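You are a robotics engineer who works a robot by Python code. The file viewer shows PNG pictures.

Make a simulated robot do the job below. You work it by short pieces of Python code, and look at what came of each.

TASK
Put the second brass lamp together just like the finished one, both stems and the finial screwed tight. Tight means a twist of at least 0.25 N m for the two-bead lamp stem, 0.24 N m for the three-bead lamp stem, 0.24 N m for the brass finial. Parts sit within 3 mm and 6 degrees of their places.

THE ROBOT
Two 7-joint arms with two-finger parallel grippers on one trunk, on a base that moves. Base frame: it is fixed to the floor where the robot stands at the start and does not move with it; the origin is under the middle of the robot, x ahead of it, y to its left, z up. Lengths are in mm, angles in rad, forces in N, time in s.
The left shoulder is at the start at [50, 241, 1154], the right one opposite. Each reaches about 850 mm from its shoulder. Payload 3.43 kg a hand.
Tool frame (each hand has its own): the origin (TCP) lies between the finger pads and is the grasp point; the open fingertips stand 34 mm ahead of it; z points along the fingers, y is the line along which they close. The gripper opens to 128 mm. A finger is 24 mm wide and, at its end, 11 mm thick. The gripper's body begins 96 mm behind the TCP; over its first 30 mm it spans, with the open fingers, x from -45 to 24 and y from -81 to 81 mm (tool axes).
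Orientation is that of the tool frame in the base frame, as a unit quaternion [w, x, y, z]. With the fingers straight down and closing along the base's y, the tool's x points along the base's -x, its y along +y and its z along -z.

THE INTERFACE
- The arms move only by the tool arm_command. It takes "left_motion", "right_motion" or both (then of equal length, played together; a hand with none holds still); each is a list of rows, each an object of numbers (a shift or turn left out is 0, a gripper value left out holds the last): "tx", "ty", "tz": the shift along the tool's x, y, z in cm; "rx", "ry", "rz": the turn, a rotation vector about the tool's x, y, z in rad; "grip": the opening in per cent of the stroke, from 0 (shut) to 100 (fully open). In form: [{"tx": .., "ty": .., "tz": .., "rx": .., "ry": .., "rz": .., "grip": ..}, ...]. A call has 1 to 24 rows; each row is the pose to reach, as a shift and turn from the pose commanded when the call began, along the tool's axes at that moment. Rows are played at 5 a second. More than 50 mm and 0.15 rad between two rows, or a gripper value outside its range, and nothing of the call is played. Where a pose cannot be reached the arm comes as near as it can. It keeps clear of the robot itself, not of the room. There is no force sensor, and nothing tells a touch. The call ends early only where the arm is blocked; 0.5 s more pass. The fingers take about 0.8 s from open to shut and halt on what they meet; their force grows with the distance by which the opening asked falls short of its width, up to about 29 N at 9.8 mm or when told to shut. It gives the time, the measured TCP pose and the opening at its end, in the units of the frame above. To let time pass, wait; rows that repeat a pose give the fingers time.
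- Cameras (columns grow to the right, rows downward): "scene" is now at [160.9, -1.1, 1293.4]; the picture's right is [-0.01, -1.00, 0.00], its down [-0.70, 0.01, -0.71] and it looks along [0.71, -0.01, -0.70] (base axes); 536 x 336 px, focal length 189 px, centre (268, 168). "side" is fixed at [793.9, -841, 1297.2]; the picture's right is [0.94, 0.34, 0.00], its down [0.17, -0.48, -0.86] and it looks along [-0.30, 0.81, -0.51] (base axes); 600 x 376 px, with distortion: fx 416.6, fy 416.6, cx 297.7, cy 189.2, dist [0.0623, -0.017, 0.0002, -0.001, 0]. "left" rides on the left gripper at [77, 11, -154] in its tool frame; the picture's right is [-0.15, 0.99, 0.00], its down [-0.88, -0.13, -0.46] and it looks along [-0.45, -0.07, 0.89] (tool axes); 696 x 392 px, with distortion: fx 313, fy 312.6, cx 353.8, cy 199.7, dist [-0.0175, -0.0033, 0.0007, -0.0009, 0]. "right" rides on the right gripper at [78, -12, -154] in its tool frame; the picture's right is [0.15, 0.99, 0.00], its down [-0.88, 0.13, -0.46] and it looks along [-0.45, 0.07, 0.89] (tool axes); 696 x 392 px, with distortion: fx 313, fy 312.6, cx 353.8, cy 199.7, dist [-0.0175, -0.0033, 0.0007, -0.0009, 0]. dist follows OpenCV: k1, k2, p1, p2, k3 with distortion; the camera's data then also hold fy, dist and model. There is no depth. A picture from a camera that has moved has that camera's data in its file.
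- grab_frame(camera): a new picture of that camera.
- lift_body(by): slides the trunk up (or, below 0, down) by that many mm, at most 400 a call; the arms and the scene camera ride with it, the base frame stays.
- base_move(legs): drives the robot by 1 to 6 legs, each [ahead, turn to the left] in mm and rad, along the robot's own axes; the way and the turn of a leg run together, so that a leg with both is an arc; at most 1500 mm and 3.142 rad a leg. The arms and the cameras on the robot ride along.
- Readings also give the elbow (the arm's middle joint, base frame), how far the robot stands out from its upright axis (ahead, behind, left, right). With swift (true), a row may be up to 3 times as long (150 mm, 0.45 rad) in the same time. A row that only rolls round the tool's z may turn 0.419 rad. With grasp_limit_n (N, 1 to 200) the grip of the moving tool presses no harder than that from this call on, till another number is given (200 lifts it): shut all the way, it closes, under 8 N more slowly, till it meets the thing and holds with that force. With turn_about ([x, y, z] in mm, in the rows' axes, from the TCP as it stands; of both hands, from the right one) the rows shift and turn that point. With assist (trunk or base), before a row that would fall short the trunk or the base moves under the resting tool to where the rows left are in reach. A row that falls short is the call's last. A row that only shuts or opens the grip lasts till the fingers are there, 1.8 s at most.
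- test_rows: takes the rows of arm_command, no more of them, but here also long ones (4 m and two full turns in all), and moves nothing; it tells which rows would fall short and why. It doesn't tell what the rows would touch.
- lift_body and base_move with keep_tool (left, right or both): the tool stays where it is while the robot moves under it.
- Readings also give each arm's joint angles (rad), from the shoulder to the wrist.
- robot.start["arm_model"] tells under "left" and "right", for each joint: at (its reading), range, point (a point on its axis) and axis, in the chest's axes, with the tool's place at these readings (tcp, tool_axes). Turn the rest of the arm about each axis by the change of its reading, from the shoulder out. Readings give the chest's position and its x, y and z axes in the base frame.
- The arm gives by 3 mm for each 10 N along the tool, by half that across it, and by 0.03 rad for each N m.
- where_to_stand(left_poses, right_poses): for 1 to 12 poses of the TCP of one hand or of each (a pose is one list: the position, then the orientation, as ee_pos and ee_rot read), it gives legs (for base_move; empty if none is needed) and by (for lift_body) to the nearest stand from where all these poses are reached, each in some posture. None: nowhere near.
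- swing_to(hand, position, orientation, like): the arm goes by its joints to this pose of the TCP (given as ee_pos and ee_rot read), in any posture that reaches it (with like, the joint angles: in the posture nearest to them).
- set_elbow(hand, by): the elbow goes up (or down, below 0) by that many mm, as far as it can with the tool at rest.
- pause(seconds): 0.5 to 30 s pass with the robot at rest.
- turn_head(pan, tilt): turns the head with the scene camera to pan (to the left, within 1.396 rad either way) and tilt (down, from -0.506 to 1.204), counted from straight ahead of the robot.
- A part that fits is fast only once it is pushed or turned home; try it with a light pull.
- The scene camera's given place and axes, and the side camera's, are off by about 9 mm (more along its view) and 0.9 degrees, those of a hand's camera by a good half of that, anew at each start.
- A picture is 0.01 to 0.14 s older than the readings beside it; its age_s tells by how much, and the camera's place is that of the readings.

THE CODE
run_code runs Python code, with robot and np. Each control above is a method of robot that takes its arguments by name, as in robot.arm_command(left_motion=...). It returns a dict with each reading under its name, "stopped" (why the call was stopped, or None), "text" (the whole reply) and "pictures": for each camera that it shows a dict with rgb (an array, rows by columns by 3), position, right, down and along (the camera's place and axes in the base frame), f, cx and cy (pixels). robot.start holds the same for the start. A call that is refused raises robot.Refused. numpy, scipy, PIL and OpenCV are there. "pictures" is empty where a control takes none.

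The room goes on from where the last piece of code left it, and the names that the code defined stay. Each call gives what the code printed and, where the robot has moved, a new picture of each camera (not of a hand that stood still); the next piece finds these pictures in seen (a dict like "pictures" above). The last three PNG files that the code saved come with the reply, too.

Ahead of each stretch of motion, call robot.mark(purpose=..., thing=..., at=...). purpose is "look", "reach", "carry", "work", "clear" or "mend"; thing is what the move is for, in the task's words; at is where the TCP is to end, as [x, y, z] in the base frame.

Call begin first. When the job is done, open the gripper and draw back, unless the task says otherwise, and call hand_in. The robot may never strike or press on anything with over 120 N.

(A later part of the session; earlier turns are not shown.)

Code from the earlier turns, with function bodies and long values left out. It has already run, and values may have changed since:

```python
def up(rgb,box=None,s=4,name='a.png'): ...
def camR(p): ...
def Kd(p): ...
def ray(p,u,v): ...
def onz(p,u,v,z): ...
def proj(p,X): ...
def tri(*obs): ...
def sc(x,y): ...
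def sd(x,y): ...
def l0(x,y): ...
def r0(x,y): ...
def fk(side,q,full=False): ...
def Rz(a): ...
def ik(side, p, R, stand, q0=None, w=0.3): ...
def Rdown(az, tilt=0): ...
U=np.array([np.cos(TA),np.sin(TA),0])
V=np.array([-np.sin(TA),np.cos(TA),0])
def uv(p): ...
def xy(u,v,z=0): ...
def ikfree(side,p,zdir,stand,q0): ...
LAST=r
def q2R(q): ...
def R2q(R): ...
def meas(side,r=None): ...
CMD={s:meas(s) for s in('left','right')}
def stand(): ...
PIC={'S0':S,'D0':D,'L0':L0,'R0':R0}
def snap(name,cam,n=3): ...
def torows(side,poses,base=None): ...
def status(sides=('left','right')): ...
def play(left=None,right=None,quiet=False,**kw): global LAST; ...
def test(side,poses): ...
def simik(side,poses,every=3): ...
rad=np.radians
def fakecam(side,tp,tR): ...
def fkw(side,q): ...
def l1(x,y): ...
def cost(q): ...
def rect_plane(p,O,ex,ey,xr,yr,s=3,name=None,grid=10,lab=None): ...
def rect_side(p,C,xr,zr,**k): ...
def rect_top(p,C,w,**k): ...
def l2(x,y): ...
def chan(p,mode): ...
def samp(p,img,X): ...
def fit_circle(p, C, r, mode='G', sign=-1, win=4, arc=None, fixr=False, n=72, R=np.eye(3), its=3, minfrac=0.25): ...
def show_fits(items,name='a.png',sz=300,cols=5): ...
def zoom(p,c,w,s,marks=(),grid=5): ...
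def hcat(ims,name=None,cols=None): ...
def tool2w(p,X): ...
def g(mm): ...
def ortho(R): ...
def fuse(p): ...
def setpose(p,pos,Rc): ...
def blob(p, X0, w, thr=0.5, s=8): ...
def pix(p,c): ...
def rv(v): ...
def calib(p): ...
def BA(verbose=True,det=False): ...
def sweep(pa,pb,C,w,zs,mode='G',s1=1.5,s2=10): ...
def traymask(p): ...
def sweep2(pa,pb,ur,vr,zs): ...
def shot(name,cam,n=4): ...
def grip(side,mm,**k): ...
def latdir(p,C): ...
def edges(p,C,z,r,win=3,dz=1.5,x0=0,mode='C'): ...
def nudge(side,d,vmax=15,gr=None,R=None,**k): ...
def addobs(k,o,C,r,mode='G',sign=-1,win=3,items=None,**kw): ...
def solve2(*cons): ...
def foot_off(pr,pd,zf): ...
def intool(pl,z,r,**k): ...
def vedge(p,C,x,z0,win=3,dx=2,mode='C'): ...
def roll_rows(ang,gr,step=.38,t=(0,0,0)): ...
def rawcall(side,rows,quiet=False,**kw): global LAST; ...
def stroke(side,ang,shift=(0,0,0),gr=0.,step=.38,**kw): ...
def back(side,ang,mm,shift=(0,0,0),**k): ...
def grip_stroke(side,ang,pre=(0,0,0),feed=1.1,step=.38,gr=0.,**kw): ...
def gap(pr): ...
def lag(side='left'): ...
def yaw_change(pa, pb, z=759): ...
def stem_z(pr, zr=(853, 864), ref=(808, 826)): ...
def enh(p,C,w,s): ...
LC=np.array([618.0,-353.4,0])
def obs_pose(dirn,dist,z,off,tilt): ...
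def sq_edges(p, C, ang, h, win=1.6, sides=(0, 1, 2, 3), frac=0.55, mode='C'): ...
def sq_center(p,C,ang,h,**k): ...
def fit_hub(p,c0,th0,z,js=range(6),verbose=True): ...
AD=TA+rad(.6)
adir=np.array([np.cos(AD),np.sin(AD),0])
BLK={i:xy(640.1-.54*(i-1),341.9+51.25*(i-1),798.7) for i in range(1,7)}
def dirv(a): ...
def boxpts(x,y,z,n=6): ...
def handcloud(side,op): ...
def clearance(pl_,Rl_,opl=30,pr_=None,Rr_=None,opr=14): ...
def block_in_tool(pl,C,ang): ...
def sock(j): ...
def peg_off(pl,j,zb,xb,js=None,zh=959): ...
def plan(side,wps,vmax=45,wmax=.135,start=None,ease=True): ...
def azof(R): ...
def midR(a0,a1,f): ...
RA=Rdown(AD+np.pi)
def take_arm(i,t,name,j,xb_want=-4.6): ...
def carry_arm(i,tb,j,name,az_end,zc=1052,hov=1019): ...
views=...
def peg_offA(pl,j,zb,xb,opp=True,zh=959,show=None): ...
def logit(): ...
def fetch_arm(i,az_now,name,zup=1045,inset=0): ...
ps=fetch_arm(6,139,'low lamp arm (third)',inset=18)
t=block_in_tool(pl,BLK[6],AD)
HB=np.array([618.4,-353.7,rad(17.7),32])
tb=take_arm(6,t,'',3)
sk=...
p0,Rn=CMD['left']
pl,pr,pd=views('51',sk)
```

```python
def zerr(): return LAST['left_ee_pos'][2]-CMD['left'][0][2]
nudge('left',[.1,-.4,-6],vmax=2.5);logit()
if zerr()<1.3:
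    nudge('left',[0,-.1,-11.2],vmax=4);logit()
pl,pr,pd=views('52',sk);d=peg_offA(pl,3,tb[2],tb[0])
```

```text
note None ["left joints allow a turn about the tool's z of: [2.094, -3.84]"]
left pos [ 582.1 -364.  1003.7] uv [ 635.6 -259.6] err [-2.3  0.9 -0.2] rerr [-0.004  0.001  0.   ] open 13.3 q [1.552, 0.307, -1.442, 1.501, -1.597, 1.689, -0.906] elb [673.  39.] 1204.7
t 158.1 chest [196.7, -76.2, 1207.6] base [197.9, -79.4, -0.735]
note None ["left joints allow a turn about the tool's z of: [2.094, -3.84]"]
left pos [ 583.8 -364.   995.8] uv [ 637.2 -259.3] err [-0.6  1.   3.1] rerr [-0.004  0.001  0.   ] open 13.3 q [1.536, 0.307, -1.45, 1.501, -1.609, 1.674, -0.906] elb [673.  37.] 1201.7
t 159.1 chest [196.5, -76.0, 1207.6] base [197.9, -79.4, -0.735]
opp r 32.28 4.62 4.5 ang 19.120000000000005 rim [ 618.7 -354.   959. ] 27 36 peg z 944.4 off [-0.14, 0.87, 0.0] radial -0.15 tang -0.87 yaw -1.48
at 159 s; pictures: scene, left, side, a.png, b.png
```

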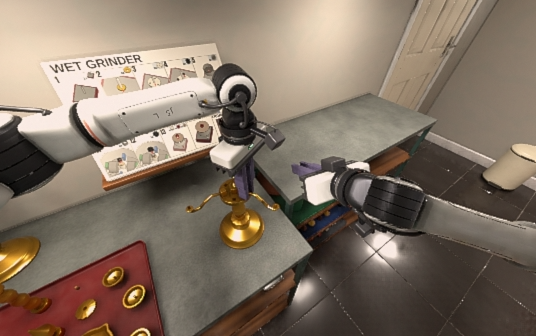

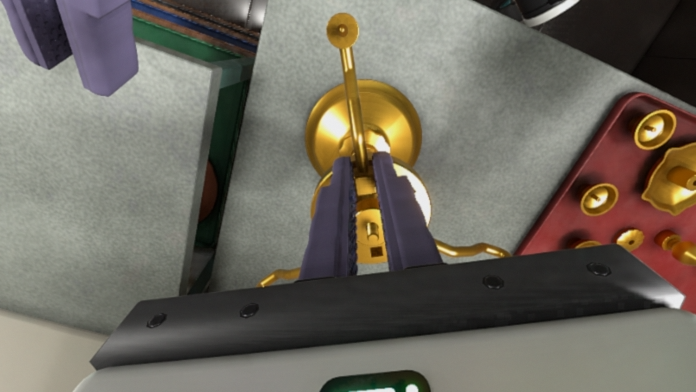

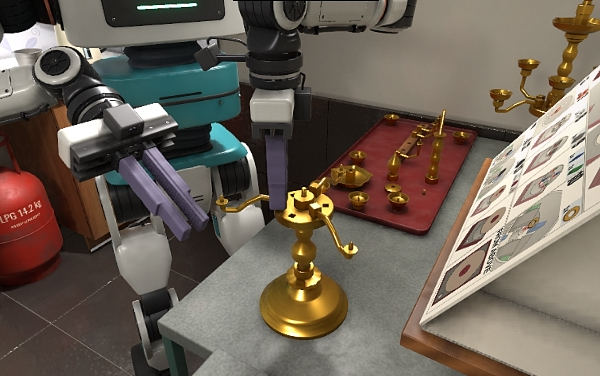

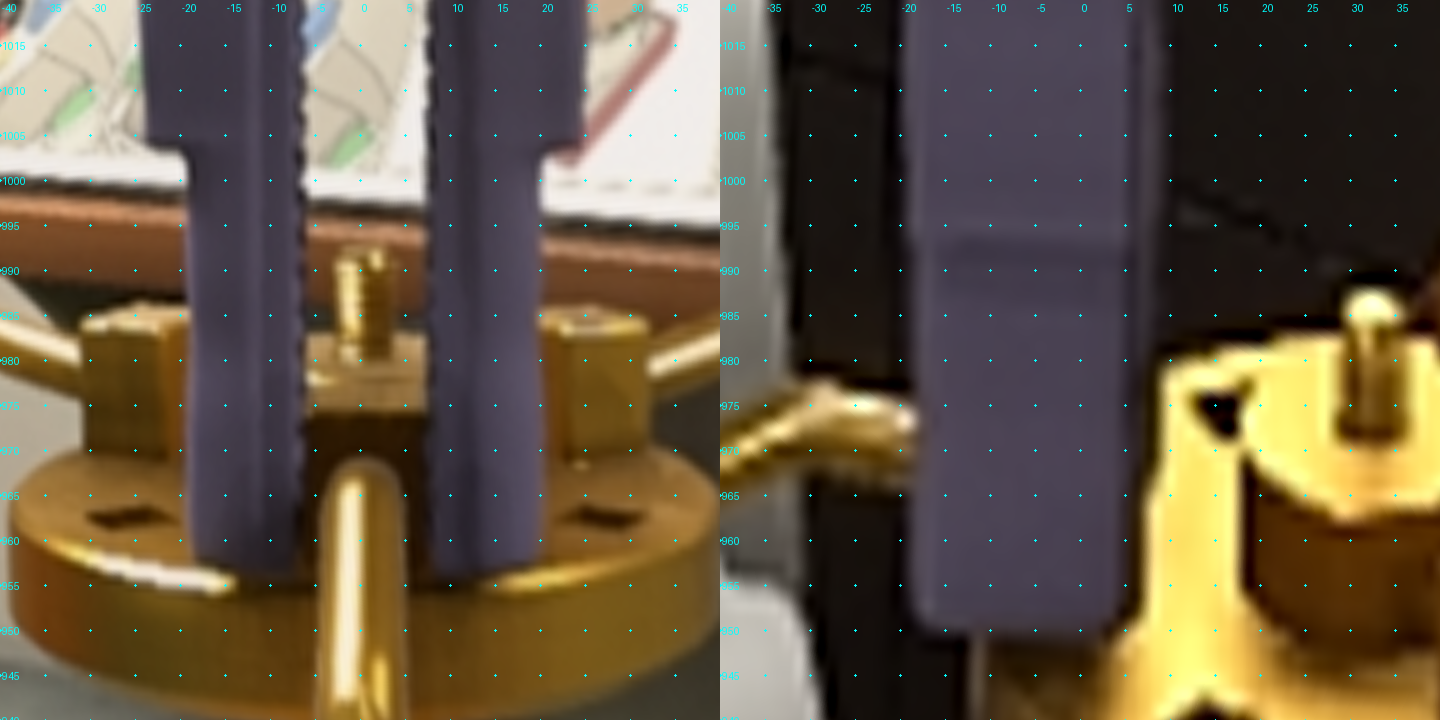

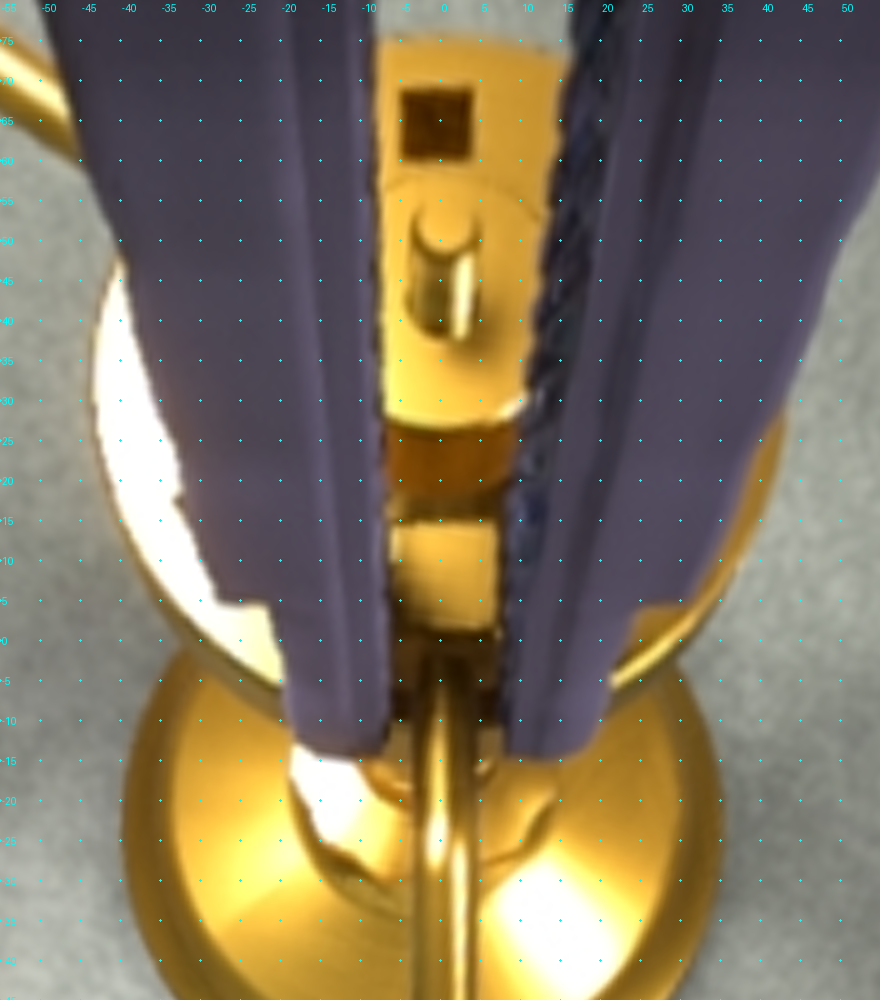

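```python
for i in BLK: BLK[i][2]=797.4
HB=np.array([618.4,-353.7,rad(18.0),32])
ps=fetch_arm(1,18,'high lamp arm (first)')
play(left=ps)
pl=shot('L53','left');t=block_in_tool(pl,BLK[1],AD)
pr=shot('R53','right');pd=shot('D53','side')
hcat([rect_side(pr,LC,(-70,130),(920,1020),s=5),rect_plane(pl,BLK[1],-V,U,(-50,50),(-25,75),s=5)],'a.png');
```

```text
note None ["left joints allow a turn about the tool's z of: [2.094, -3.84]"]
28 rows; every row is in reach
note None ["left joints allow a turn about the tool's z of: [2.967, -2.793]"]
note None ["left joints allow a turn about the tool's z of: [3.491, -2.618]"]
left pos [692.9 226.2 817.9] uv [644.3 340.8] err [-0.5 -1.  -0.7] rerr [ 0.006  0.002 -0.002] open 23.2 q [1.419, 2.07, -2.032, 1.972, -1.754, 1.0, 0.511] elb [418. 444.] 1221.3
t 166.5 chest [197.4, -76.3, 1208.8] base [197.9, -79.5, -0.735]
block [640.4 341.4] 6.48 5.38 in tool [-4.6 -1.4 20.3] tcp [693.5 225.2 817.6]
at 167 s; pictures: scene, left, side, a.png
```

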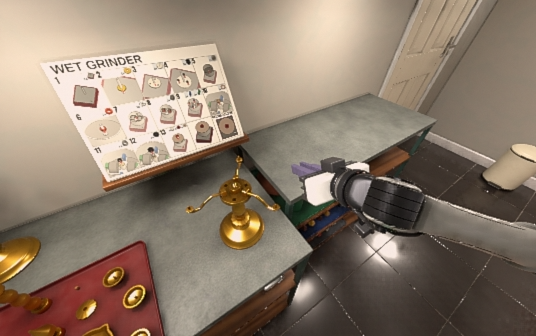

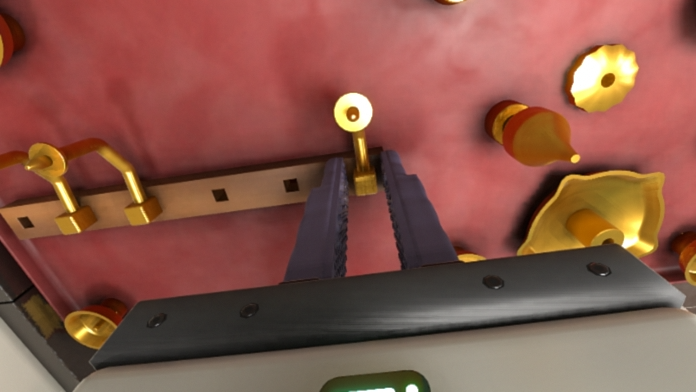

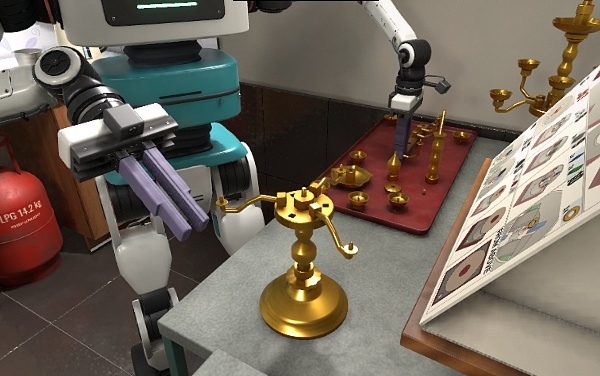

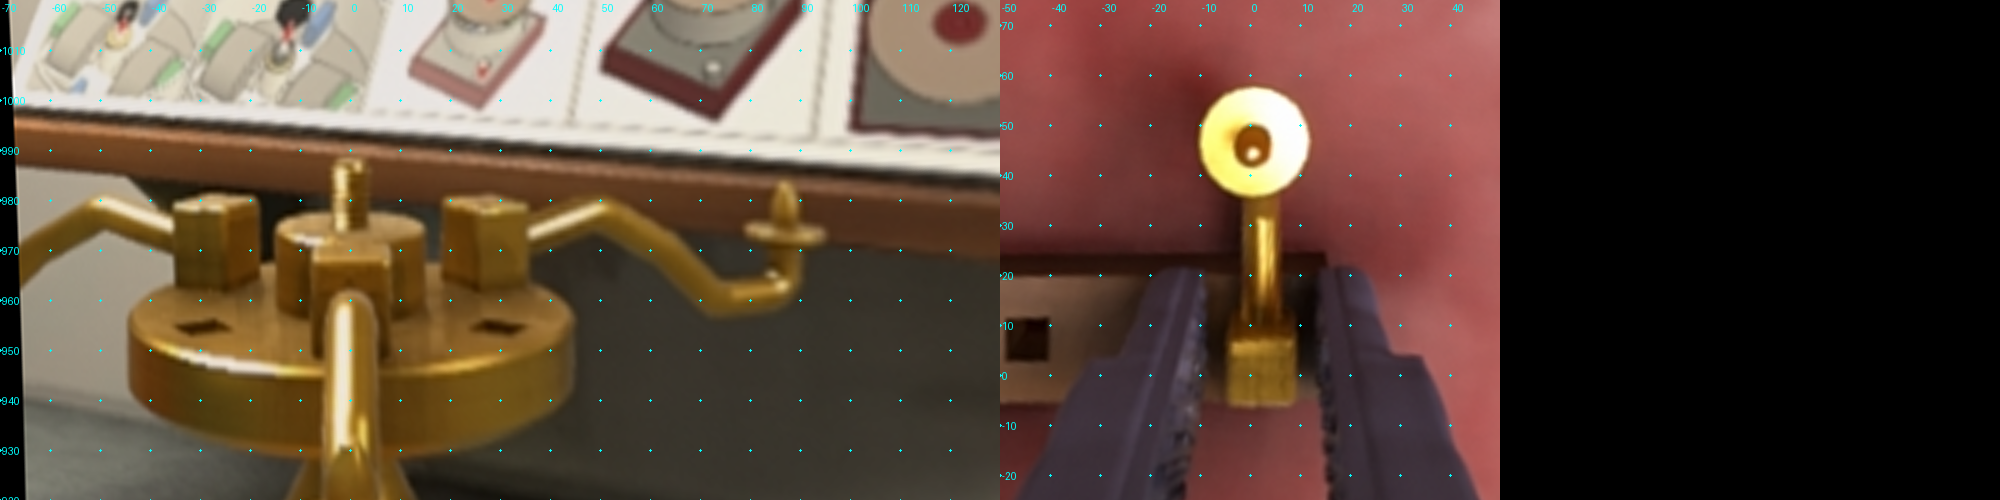

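```python
def block_in_tool(pl,C,ang):
    tp,tR=pl['best'];c0=np.array(C,float);n=dirv(ang+np.pi/2);c0=c0+n*((tp-c0)@n)*.5
    best=None
    for dy in np.arange(-3,3.1,.5):
        c,h1,h2=sq_center(pl,c0+n*dy,ang,6.5,win=1.2);sc_=abs(h2-6.5)+abs((c-c0-n*dy)@n)*.5
        if best is None or sc_<best[0]: best=(sc_,c)
    c,h1,h2=sq_center(pl,best[1],ang,6.5,win=1.5)
    t=tR.T@(c-tp);print('block',uv(c).round(2),round(h1,2),round(h2,2),'in tool',t.round(2),'tcp',tp);return t
t=block_in_tool(PIC['L53'],BLK[1],AD)
def carry_arm(i,tb,j,name,az_end,zc=1052,hov=1017):
    sk,th=sock(j);Rp=Rdown(rad(az_end)+((th+np.pi-rad(az_end)+np.pi)%(2*np.pi)-np.pi));tgt=sk-Rp@np.array([tb[0],0,0])+[0,0,hov+tb[2]-19]
    robot.mark(purpose='carry',thing=name+' into the hub',at=(tgt-[0,0,21]).tolist())
    p0,Rn=CMD['left'];a0=np.degrees(azof(Rn))%360;vv=uv(p0)[1]
    wps=[(p0+[0,0,22],None,None,9),(p0+[0,0,60],None,None,30),(xy(630,vv-25,925),None,None),(xy(625,255,1005),midR(a0,az_end,.2),None),(xy(655,-60,zc),midR(a0,az_end,.8),None),(tgt*[1,1,0]+[0,0,zc-3],Rp,None),(tgt+[0,0,8],None,None,20),(tgt,None,None,3.5)]
    ps=plan('left',wps,vmax=44);test('left',ps);play(left=ps);return sk
if abs(t[1])<2:
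  tb=take_arm(1,t,'',0)
  if 12<LAST['left_opening']<14.2:
    sk=carry_arm(1,tb,0,'high lamp arm (first)',198);logit()
    pl,pr,pd=views('54',sk);d=peg_offA(pl,0,tb[2],tb[0],opp=False);print('pred R',d@latdir(pr,sk),'D',d@latdir(pd,sk))
```

```text
block [640.4 339.7] 6.55 6.92 in tool [-4.5  0.3 20.3] tcp [693.5 225.2 817.6]
note None ["left joints allow a turn about the tool's z of: [3.491, -2.618]"]
block [640.3 340. ] 6.55 6.88 in tool [-4.5 -0.  20.4] tcp [693.4 225.1 817.7]
opening 13.4
24 rows; every row is in reach
note None ["left joints allow a turn about the tool's z of: [5.061, -0.873]"]
left pos [ 652.1 -343.2 1017.9] uv [ 701.  -227.2] err [-1.  -0.8 -0.5] rerr [ 0.002 -0.002 -0.001] open 13.3 q [1.583, 0.414, -1.421, 1.424, -1.583, 1.73, 2.058] elb [682.  67.] 1207.5
t 172.3 chest [197.4, -76.9, 1200.8] base [198.0, -79.5, -0.735]
rim [ 618.2 -353.8  959. ] 17 36 peg z 963.2 off [-0.78, -0.97, 0.0] radial -1.05 tang -0.68 yaw -0.08
pred R 0.6829136099108035 D -1.021559233575759
at 172 s; pictures: scene, left, side, a.png, b.png
```

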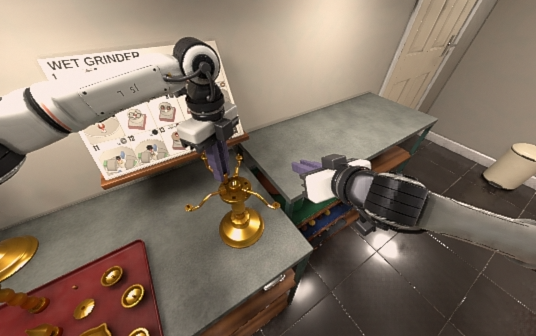

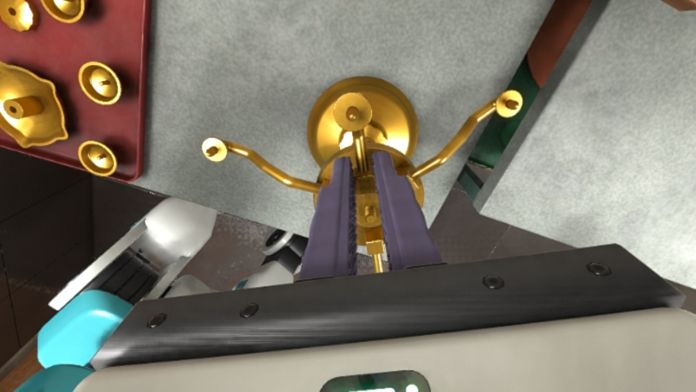

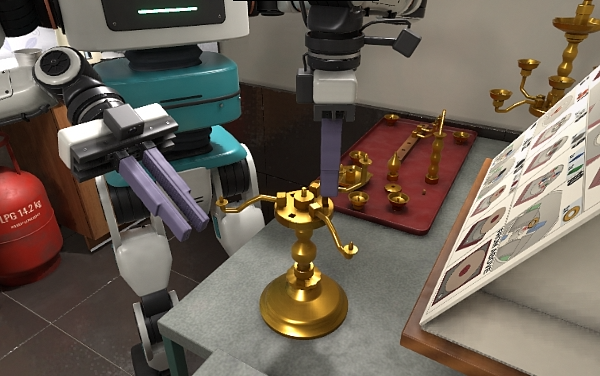

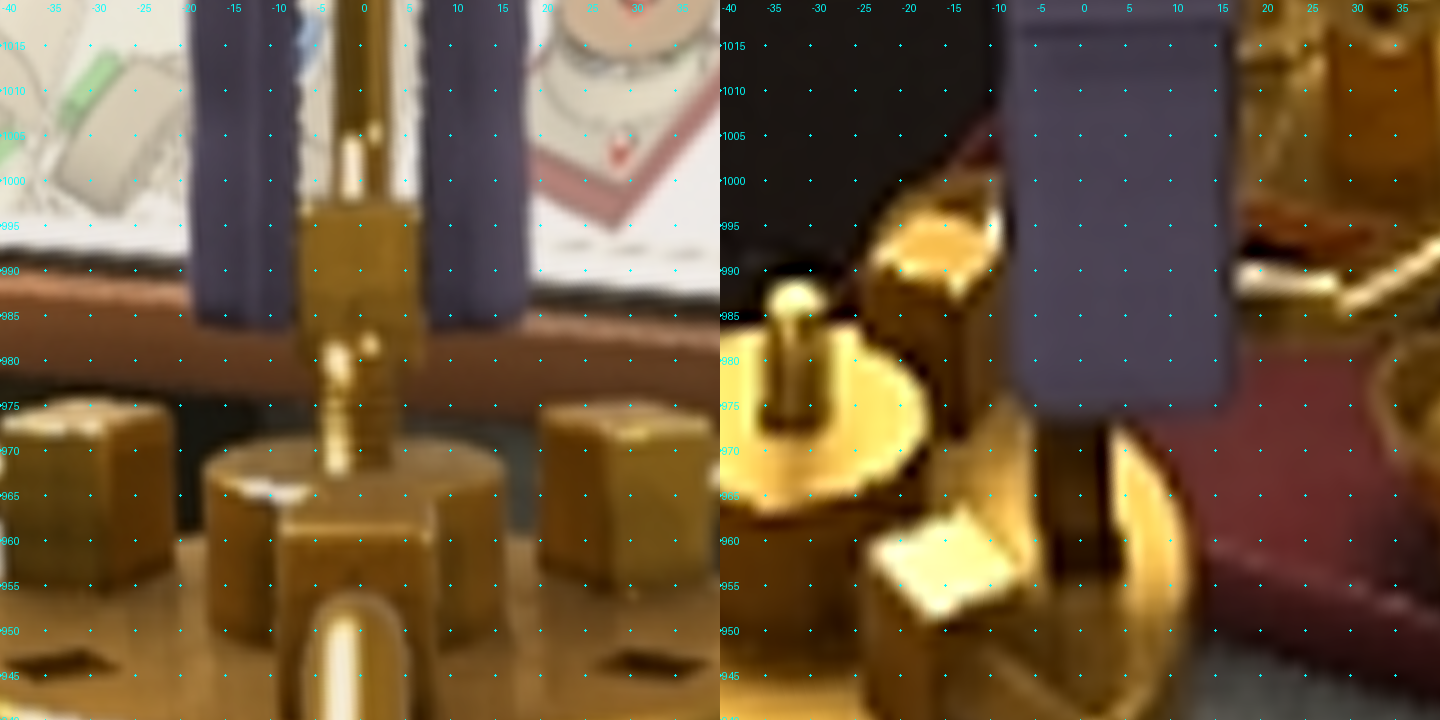

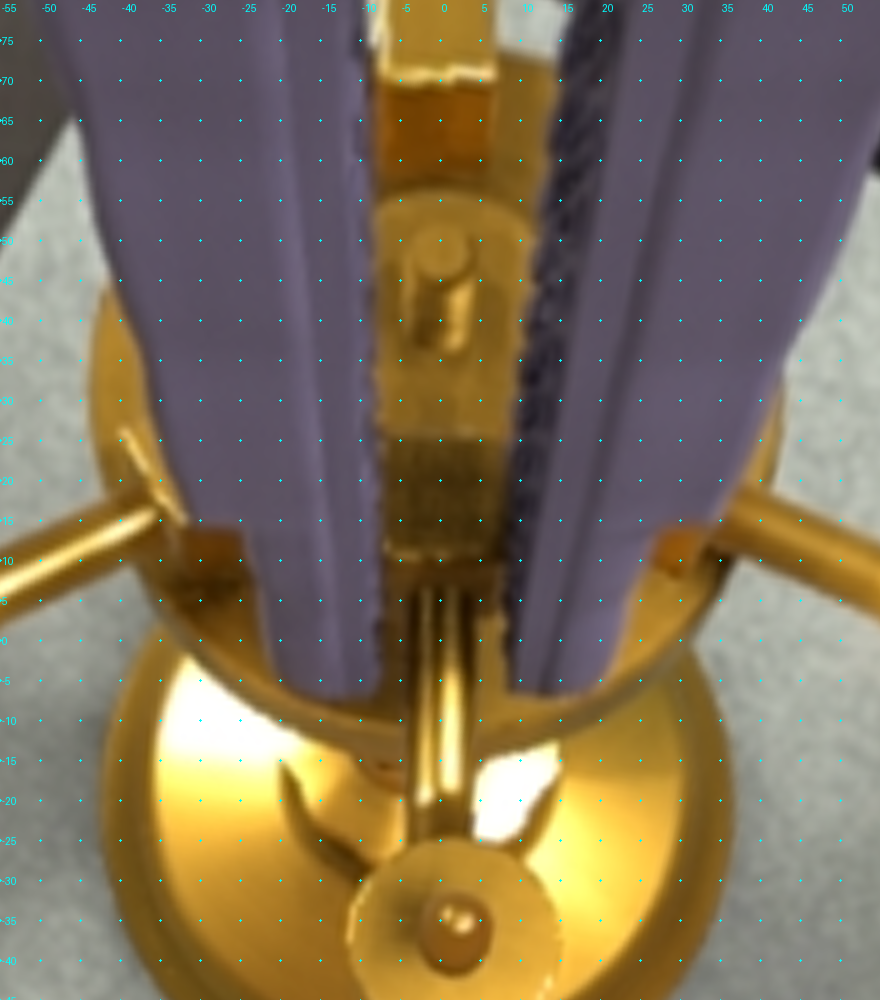

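```python
nudge('left',[.65,.55,-2],vmax=2);logit()
pl,pr,pd=views('55',sk);d=peg_offA(pl,0,tb[2],tb[0],opp=False);print('pred R',d@latdir(pr,sk),'D',d@latdir(pd,sk))
```

```text
note None ["left joints allow a turn about the tool's z of: [5.061, -0.873]"]
left pos [ 652.8 -341.5 1015.4] uv [ 701.4 -225.4] err [-1.   0.4 -1. ] rerr [ 0.002 -0.002 -0.001] open 13.3 q [1.58, 0.417, -1.422, 1.426, -1.585, 1.726, 2.056] elb [684.  68.] 1204.5
t 173.0 chest [197.4, -76.9, 1200.8] base [197.9, -79.5, -0.735]
rim [ 618.8 -354.   959. ] 17 36 peg z 961.0 off [0.03, -0.21, 0.0] radial -0.04 tang -0.2 yaw -0.09
pred R 0.2033391622714275 D -0.03211857149308266
at 173 s; pictures: scene, side, a.png, b.png
```

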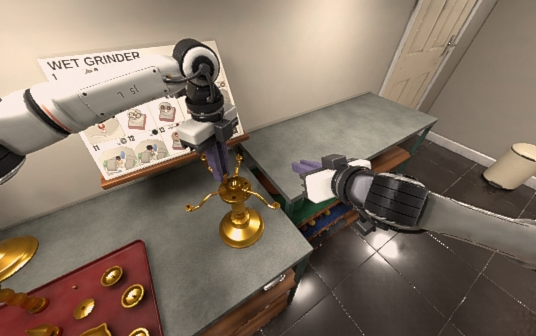

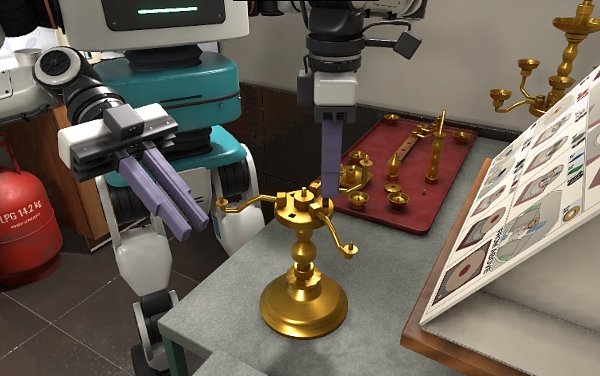

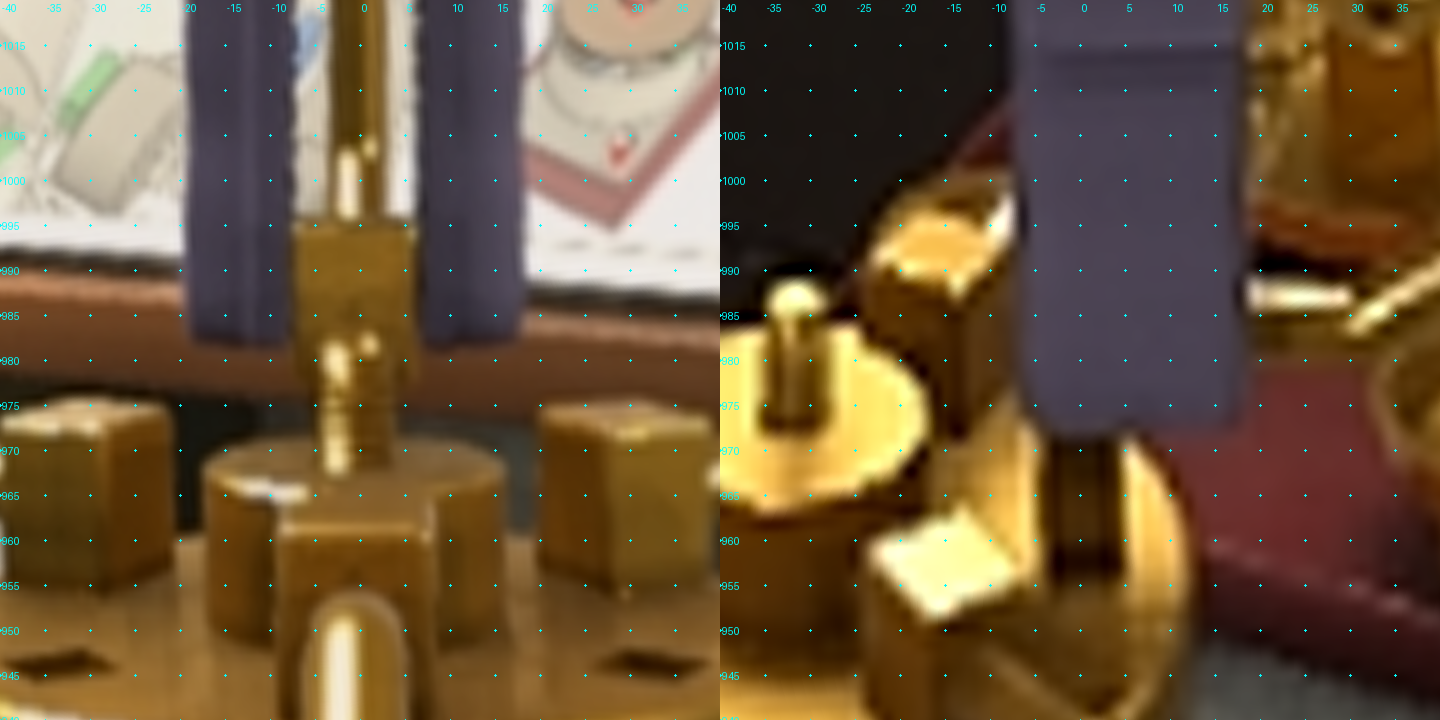

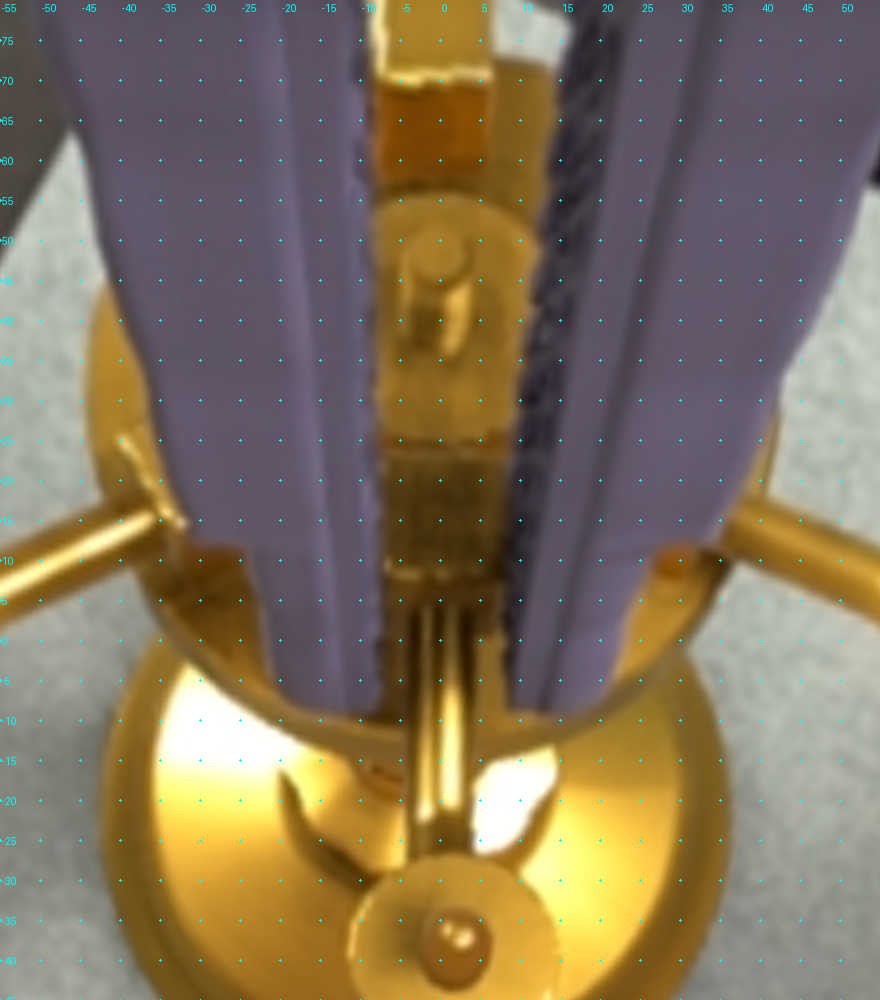

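```python
def insert(first,rest,lat=(0,0),thr=1.4):
    z0=zerr()
    nudge('left',[lat[0],lat[1],-first],vmax=2.5);logit()
    if zerr()-min(z0,0)<thr+.8 and zerr()<thr:
        nudge('left',[0,0,-rest],vmax=4);logit();return True
    print('HELD UP');return False
insert(7.5,14,(.25,.05))
pl,pr,pd=views('56',sk);d=peg_offA(pl,0,tb[2],tb[0],opp=False)
```

```text
note None ["left joints allow a turn about the tool's z of: [5.061, -0.873]"]
left pos [ 653.9 -341.4 1008.7] uv [ 702.5 -225.1] err [-0.1  0.4 -0.2] rerr [ 0.002 -0.002 -0.001] open 13.3 q [1.567, 0.421, -1.428, 1.431, -1.595, 1.714, 2.058] elb [680.  70.] 1203.1
t 174.3 chest [197.4, -77.0, 1200.8] base [198.0, -79.5, -0.735]
note None ["left joints allow a turn about the tool's z of: [5.061, -0.873]"]
left pos [ 653.8 -341.9  996.5] uv [ 702.5 -225.6] err [-0.2 -0.1  1.6] rerr [ 0.     0.    -0.001] open 13.3 q [1.548, 0.428, -1.436, 1.442, -1.611, 1.691, 2.058] elb [683.  75.] 1196.0
t 175.5 chest [197.2, -76.8, 1200.9] base [198.0, -79.5, -0.735]
rim [ 619.2 -353.6  959. ] 16 36 peg z 942.4 off [0.33, -0.04, 0.0] radial 0.3 tang -0.14 yaw -0.05
at 176 s; pictures: scene, left, side, a.png, b.png
```

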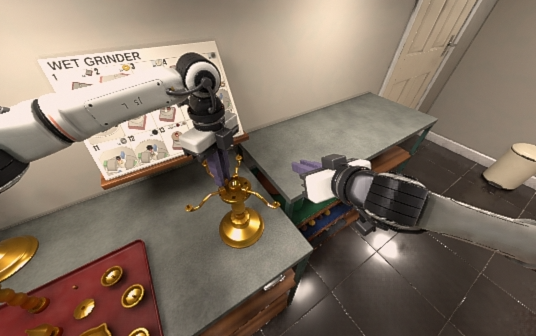

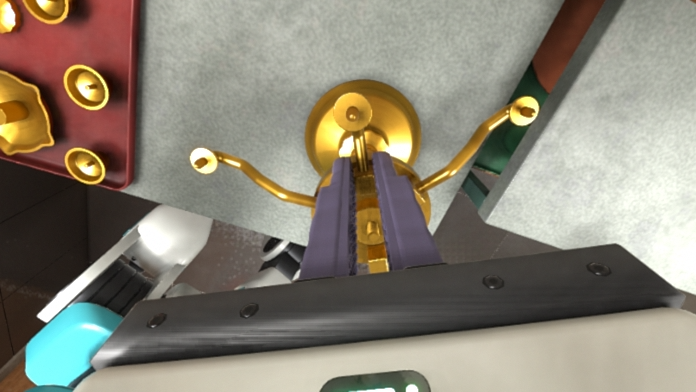

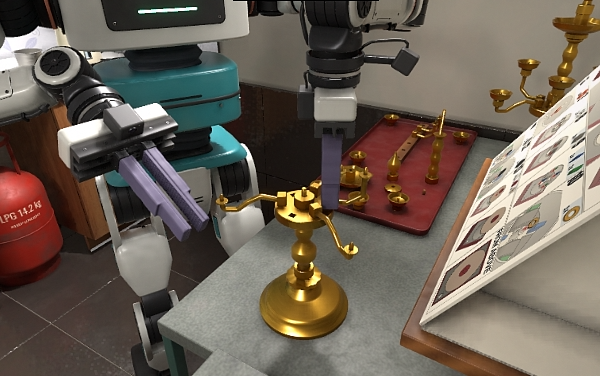

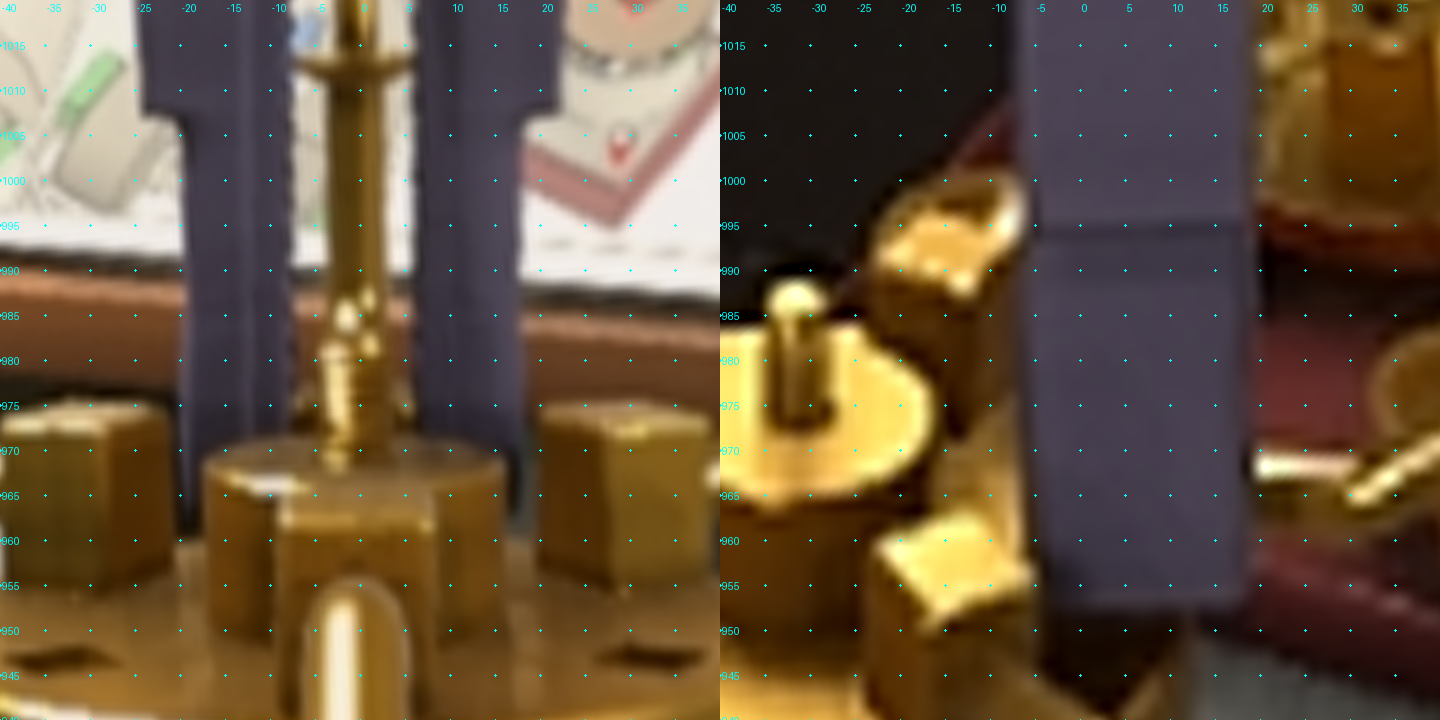

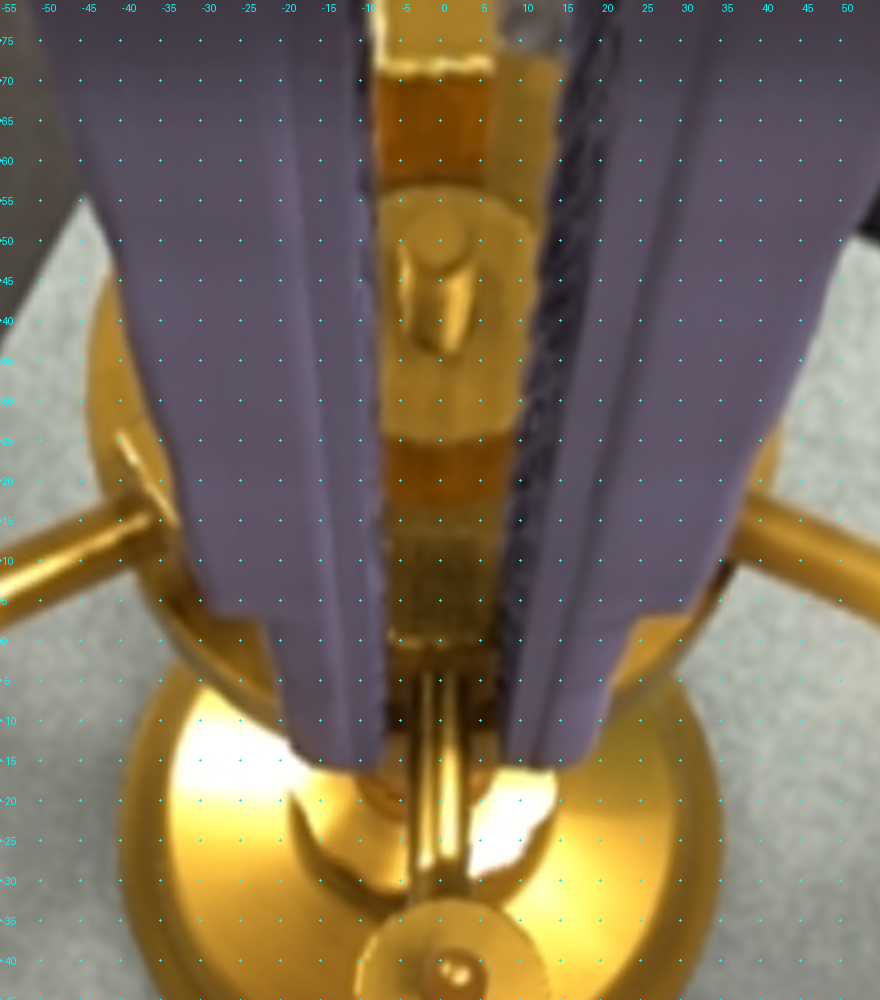

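```python
import inspect
status()
```

```text
left pos [ 653.8 -341.9  996.5] uv [ 702.5 -225.6] err [-0.2 -0.1  1.6] rerr [ 0.     0.    -0.001] open 13.3 q [1.548, 0.428, -1.436, 1.442, -1.611, 1.691, 2.058] elb [683.  75.] 1196.0
right pos [ 509.4 -496.  1016.8] uv [ 586.4 -402.1] err [-1.4 -0.5  1.4] rerr [0.001 0.001 0.003] open 13.8 q [0.934, 0.826, -1.138, 2.286, -2.798, 1.185, -2.105] elb [ 162. -554.] 1075.6
t 175.5 chest [197.2, -76.8, 1200.9] base [198.0, -79.5, -0.735]
at 176 s; pictures: none, as the robot has not moved
```

```python
print(np.degrees(AD),uv(BLK[4]),uv(BLK[5]))
ps=fetch_arm(4,198,'second high lamp arm',zup=1050)
simik('left',ps,4)
```

```text
-9.200000000000001 [638.5 495.6] [637.9 546.9]
note None ["left joints allow a turn about the tool's z of: [5.061, -0.873]"]
25 rows; every row is in reach
0 [ 702 -225] 1004 0.0 [ 1.56  0.42 -1.43  1.43 -1.6   1.71  2.06] [682  71] 1200
4 [ 676 -123] 1053 0.0 [ 1.62  0.73 -1.34  1.83 -1.47  1.81  2.09] [687 167] 1216
8 [656  44] 1029 0.0 [ 1.56  1.33 -1.31  2.25 -1.42  1.77  1.78] [615 336] 1204
12 [651 213] 988 0.0 [ 1.5   1.96 -1.42  2.3  -1.5   1.61  1.06] [451 436] 1211
16 [646 377] 934 0.0 [ 1.49  2.27 -1.64  2.   -1.58  1.42  0.35] [356 444] 1214
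20 [642 495] 858 0.0 [ 1.58  2.25 -1.91  1.57 -1.58  1.24 -0.1 ] [363 445] 1192
24 [642 495] 818 0.0 [ 1.64  2.21 -2.05  1.52 -1.59  1.14 -0.1 ] [374 444] 1179
at 176 s; pictures: scene, left, side
```

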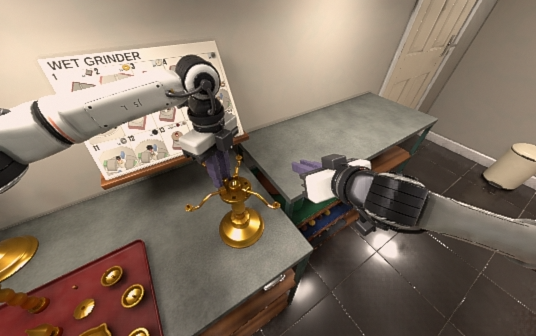

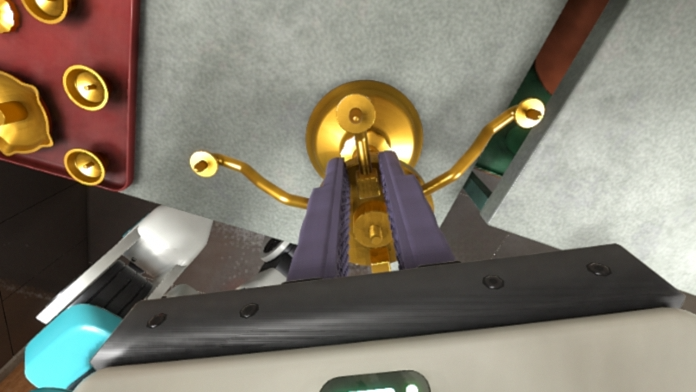

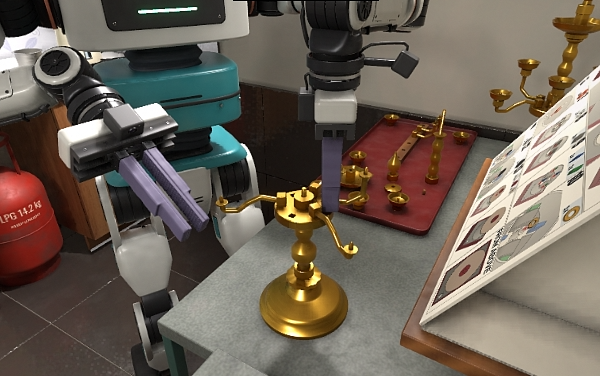

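```python
play(left=ps)
pl=shot('Lr4','left');t=block_in_tool(pl,BLK[4],AD)
```

```text
note None ["left joints allow a turn about the tool's z of: [4.014, -1.92]"]
note None ["left joints allow a turn about the tool's z of: [2.793, -3.142]"]
left pos [717.6 379.9 818.6] uv [642.5 496.5] err [-0.4  0.9  0. ] rerr [-0.002  0.     0.002] open 23.0 q [1.607, 2.206, -2.04, 1.52, -1.571, 1.131, -0.105] elb [377. 445.] 1181.2
t 182.6 chest [197.5, -77.0, 1198.8] base [198.0, -79.5, -0.735]
block [639.8 495.9] 7.04 6.62 in tool [-2.9  0.1 20.7] tcp [717.7 379.5 818.1]
at 183 s; pictures: scene, left, side
```

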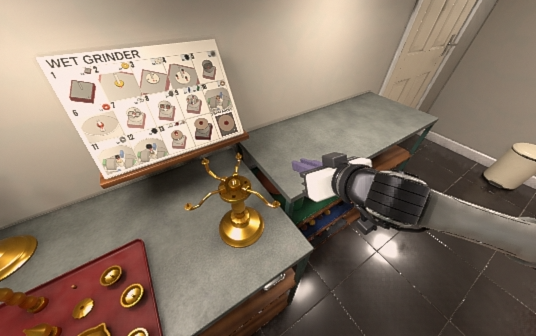

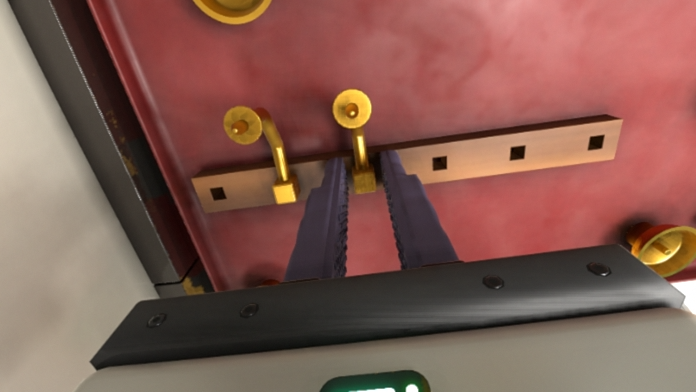

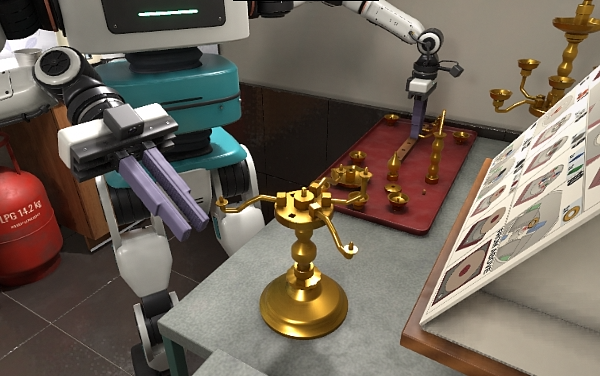

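```python
tb=take_arm(4,t,'',4)
```

```text
note None ["left joints allow a turn about the tool's z of: [2.793, -3.142]"]
block [639.4 499.1] 6.08 7.06 in tool [-3.9 -3.5 20.6] tcp [718.3 378.8 818. ]
opening 13.2
at 184 s; pictures: scene, left, side
```

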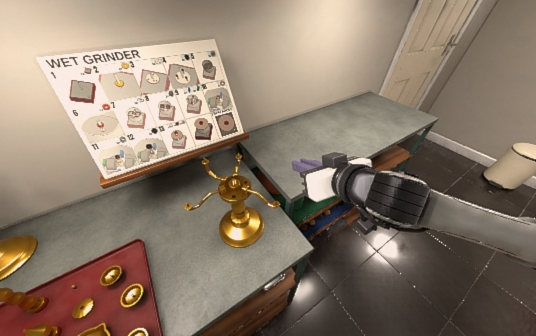

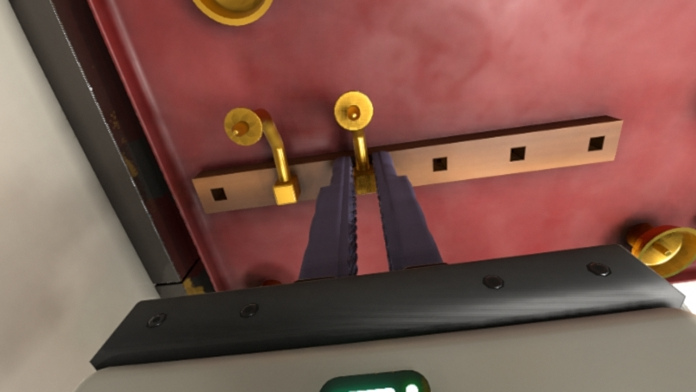

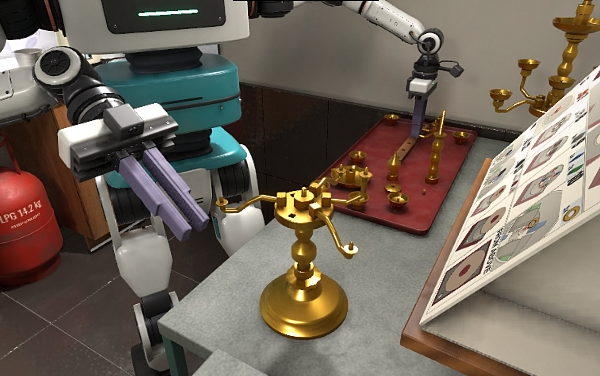

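```python
tb=np.array([-3.8,0,20.6])
sk,th=sock(4);Rp=Rdown(th+np.pi);print(np.degrees(th),sk)
for z in (1062,1017,996): print(z,clearance(sk+[0,0,z],Rp))
```

```text
258.0 [ 611.7 -385.     0. ]
1062 87
1017 67
996 67
at 184 s; pictures: none, as the robot has not moved
```

```python
sk=carry_arm(4,tb,4,'second high lamp arm',78,zc=1062)
pl,pr,pd=views('h4',sk)
d=peg_offA(pl,4,tb[2],tb[0],opp=False)
```

```text
28 rows; every row is in reach
note None ["left joints allow a turn about the tool's z of: [3.491, -2.269]"]
note None ["left joints allow a turn about the tool's z of: [2.967, -2.967]"]
left pos [ 609.8 -388.1 1017.6] uv [ 667.  -278.6] err [-1.2  0.6 -1. ] rerr [-0.004  0.002  0.001] open 13.2 q [1.628, 0.246, -1.468, 1.309, -1.546, 1.696, 0.024] elb [666.  22.] 1209.6
t 190.0 chest [197.9, -77.0, 1195.9] base [197.9, -79.5, -0.735]
rim [ 618.3 -353.5  959. ] 20 36 peg z 962.4 off [-0.61, -0.2, 0.0] radial 0.32 tang -0.56 yaw 0.05
at 190 s; pictures: scene, left, side, a.png, b.png
```

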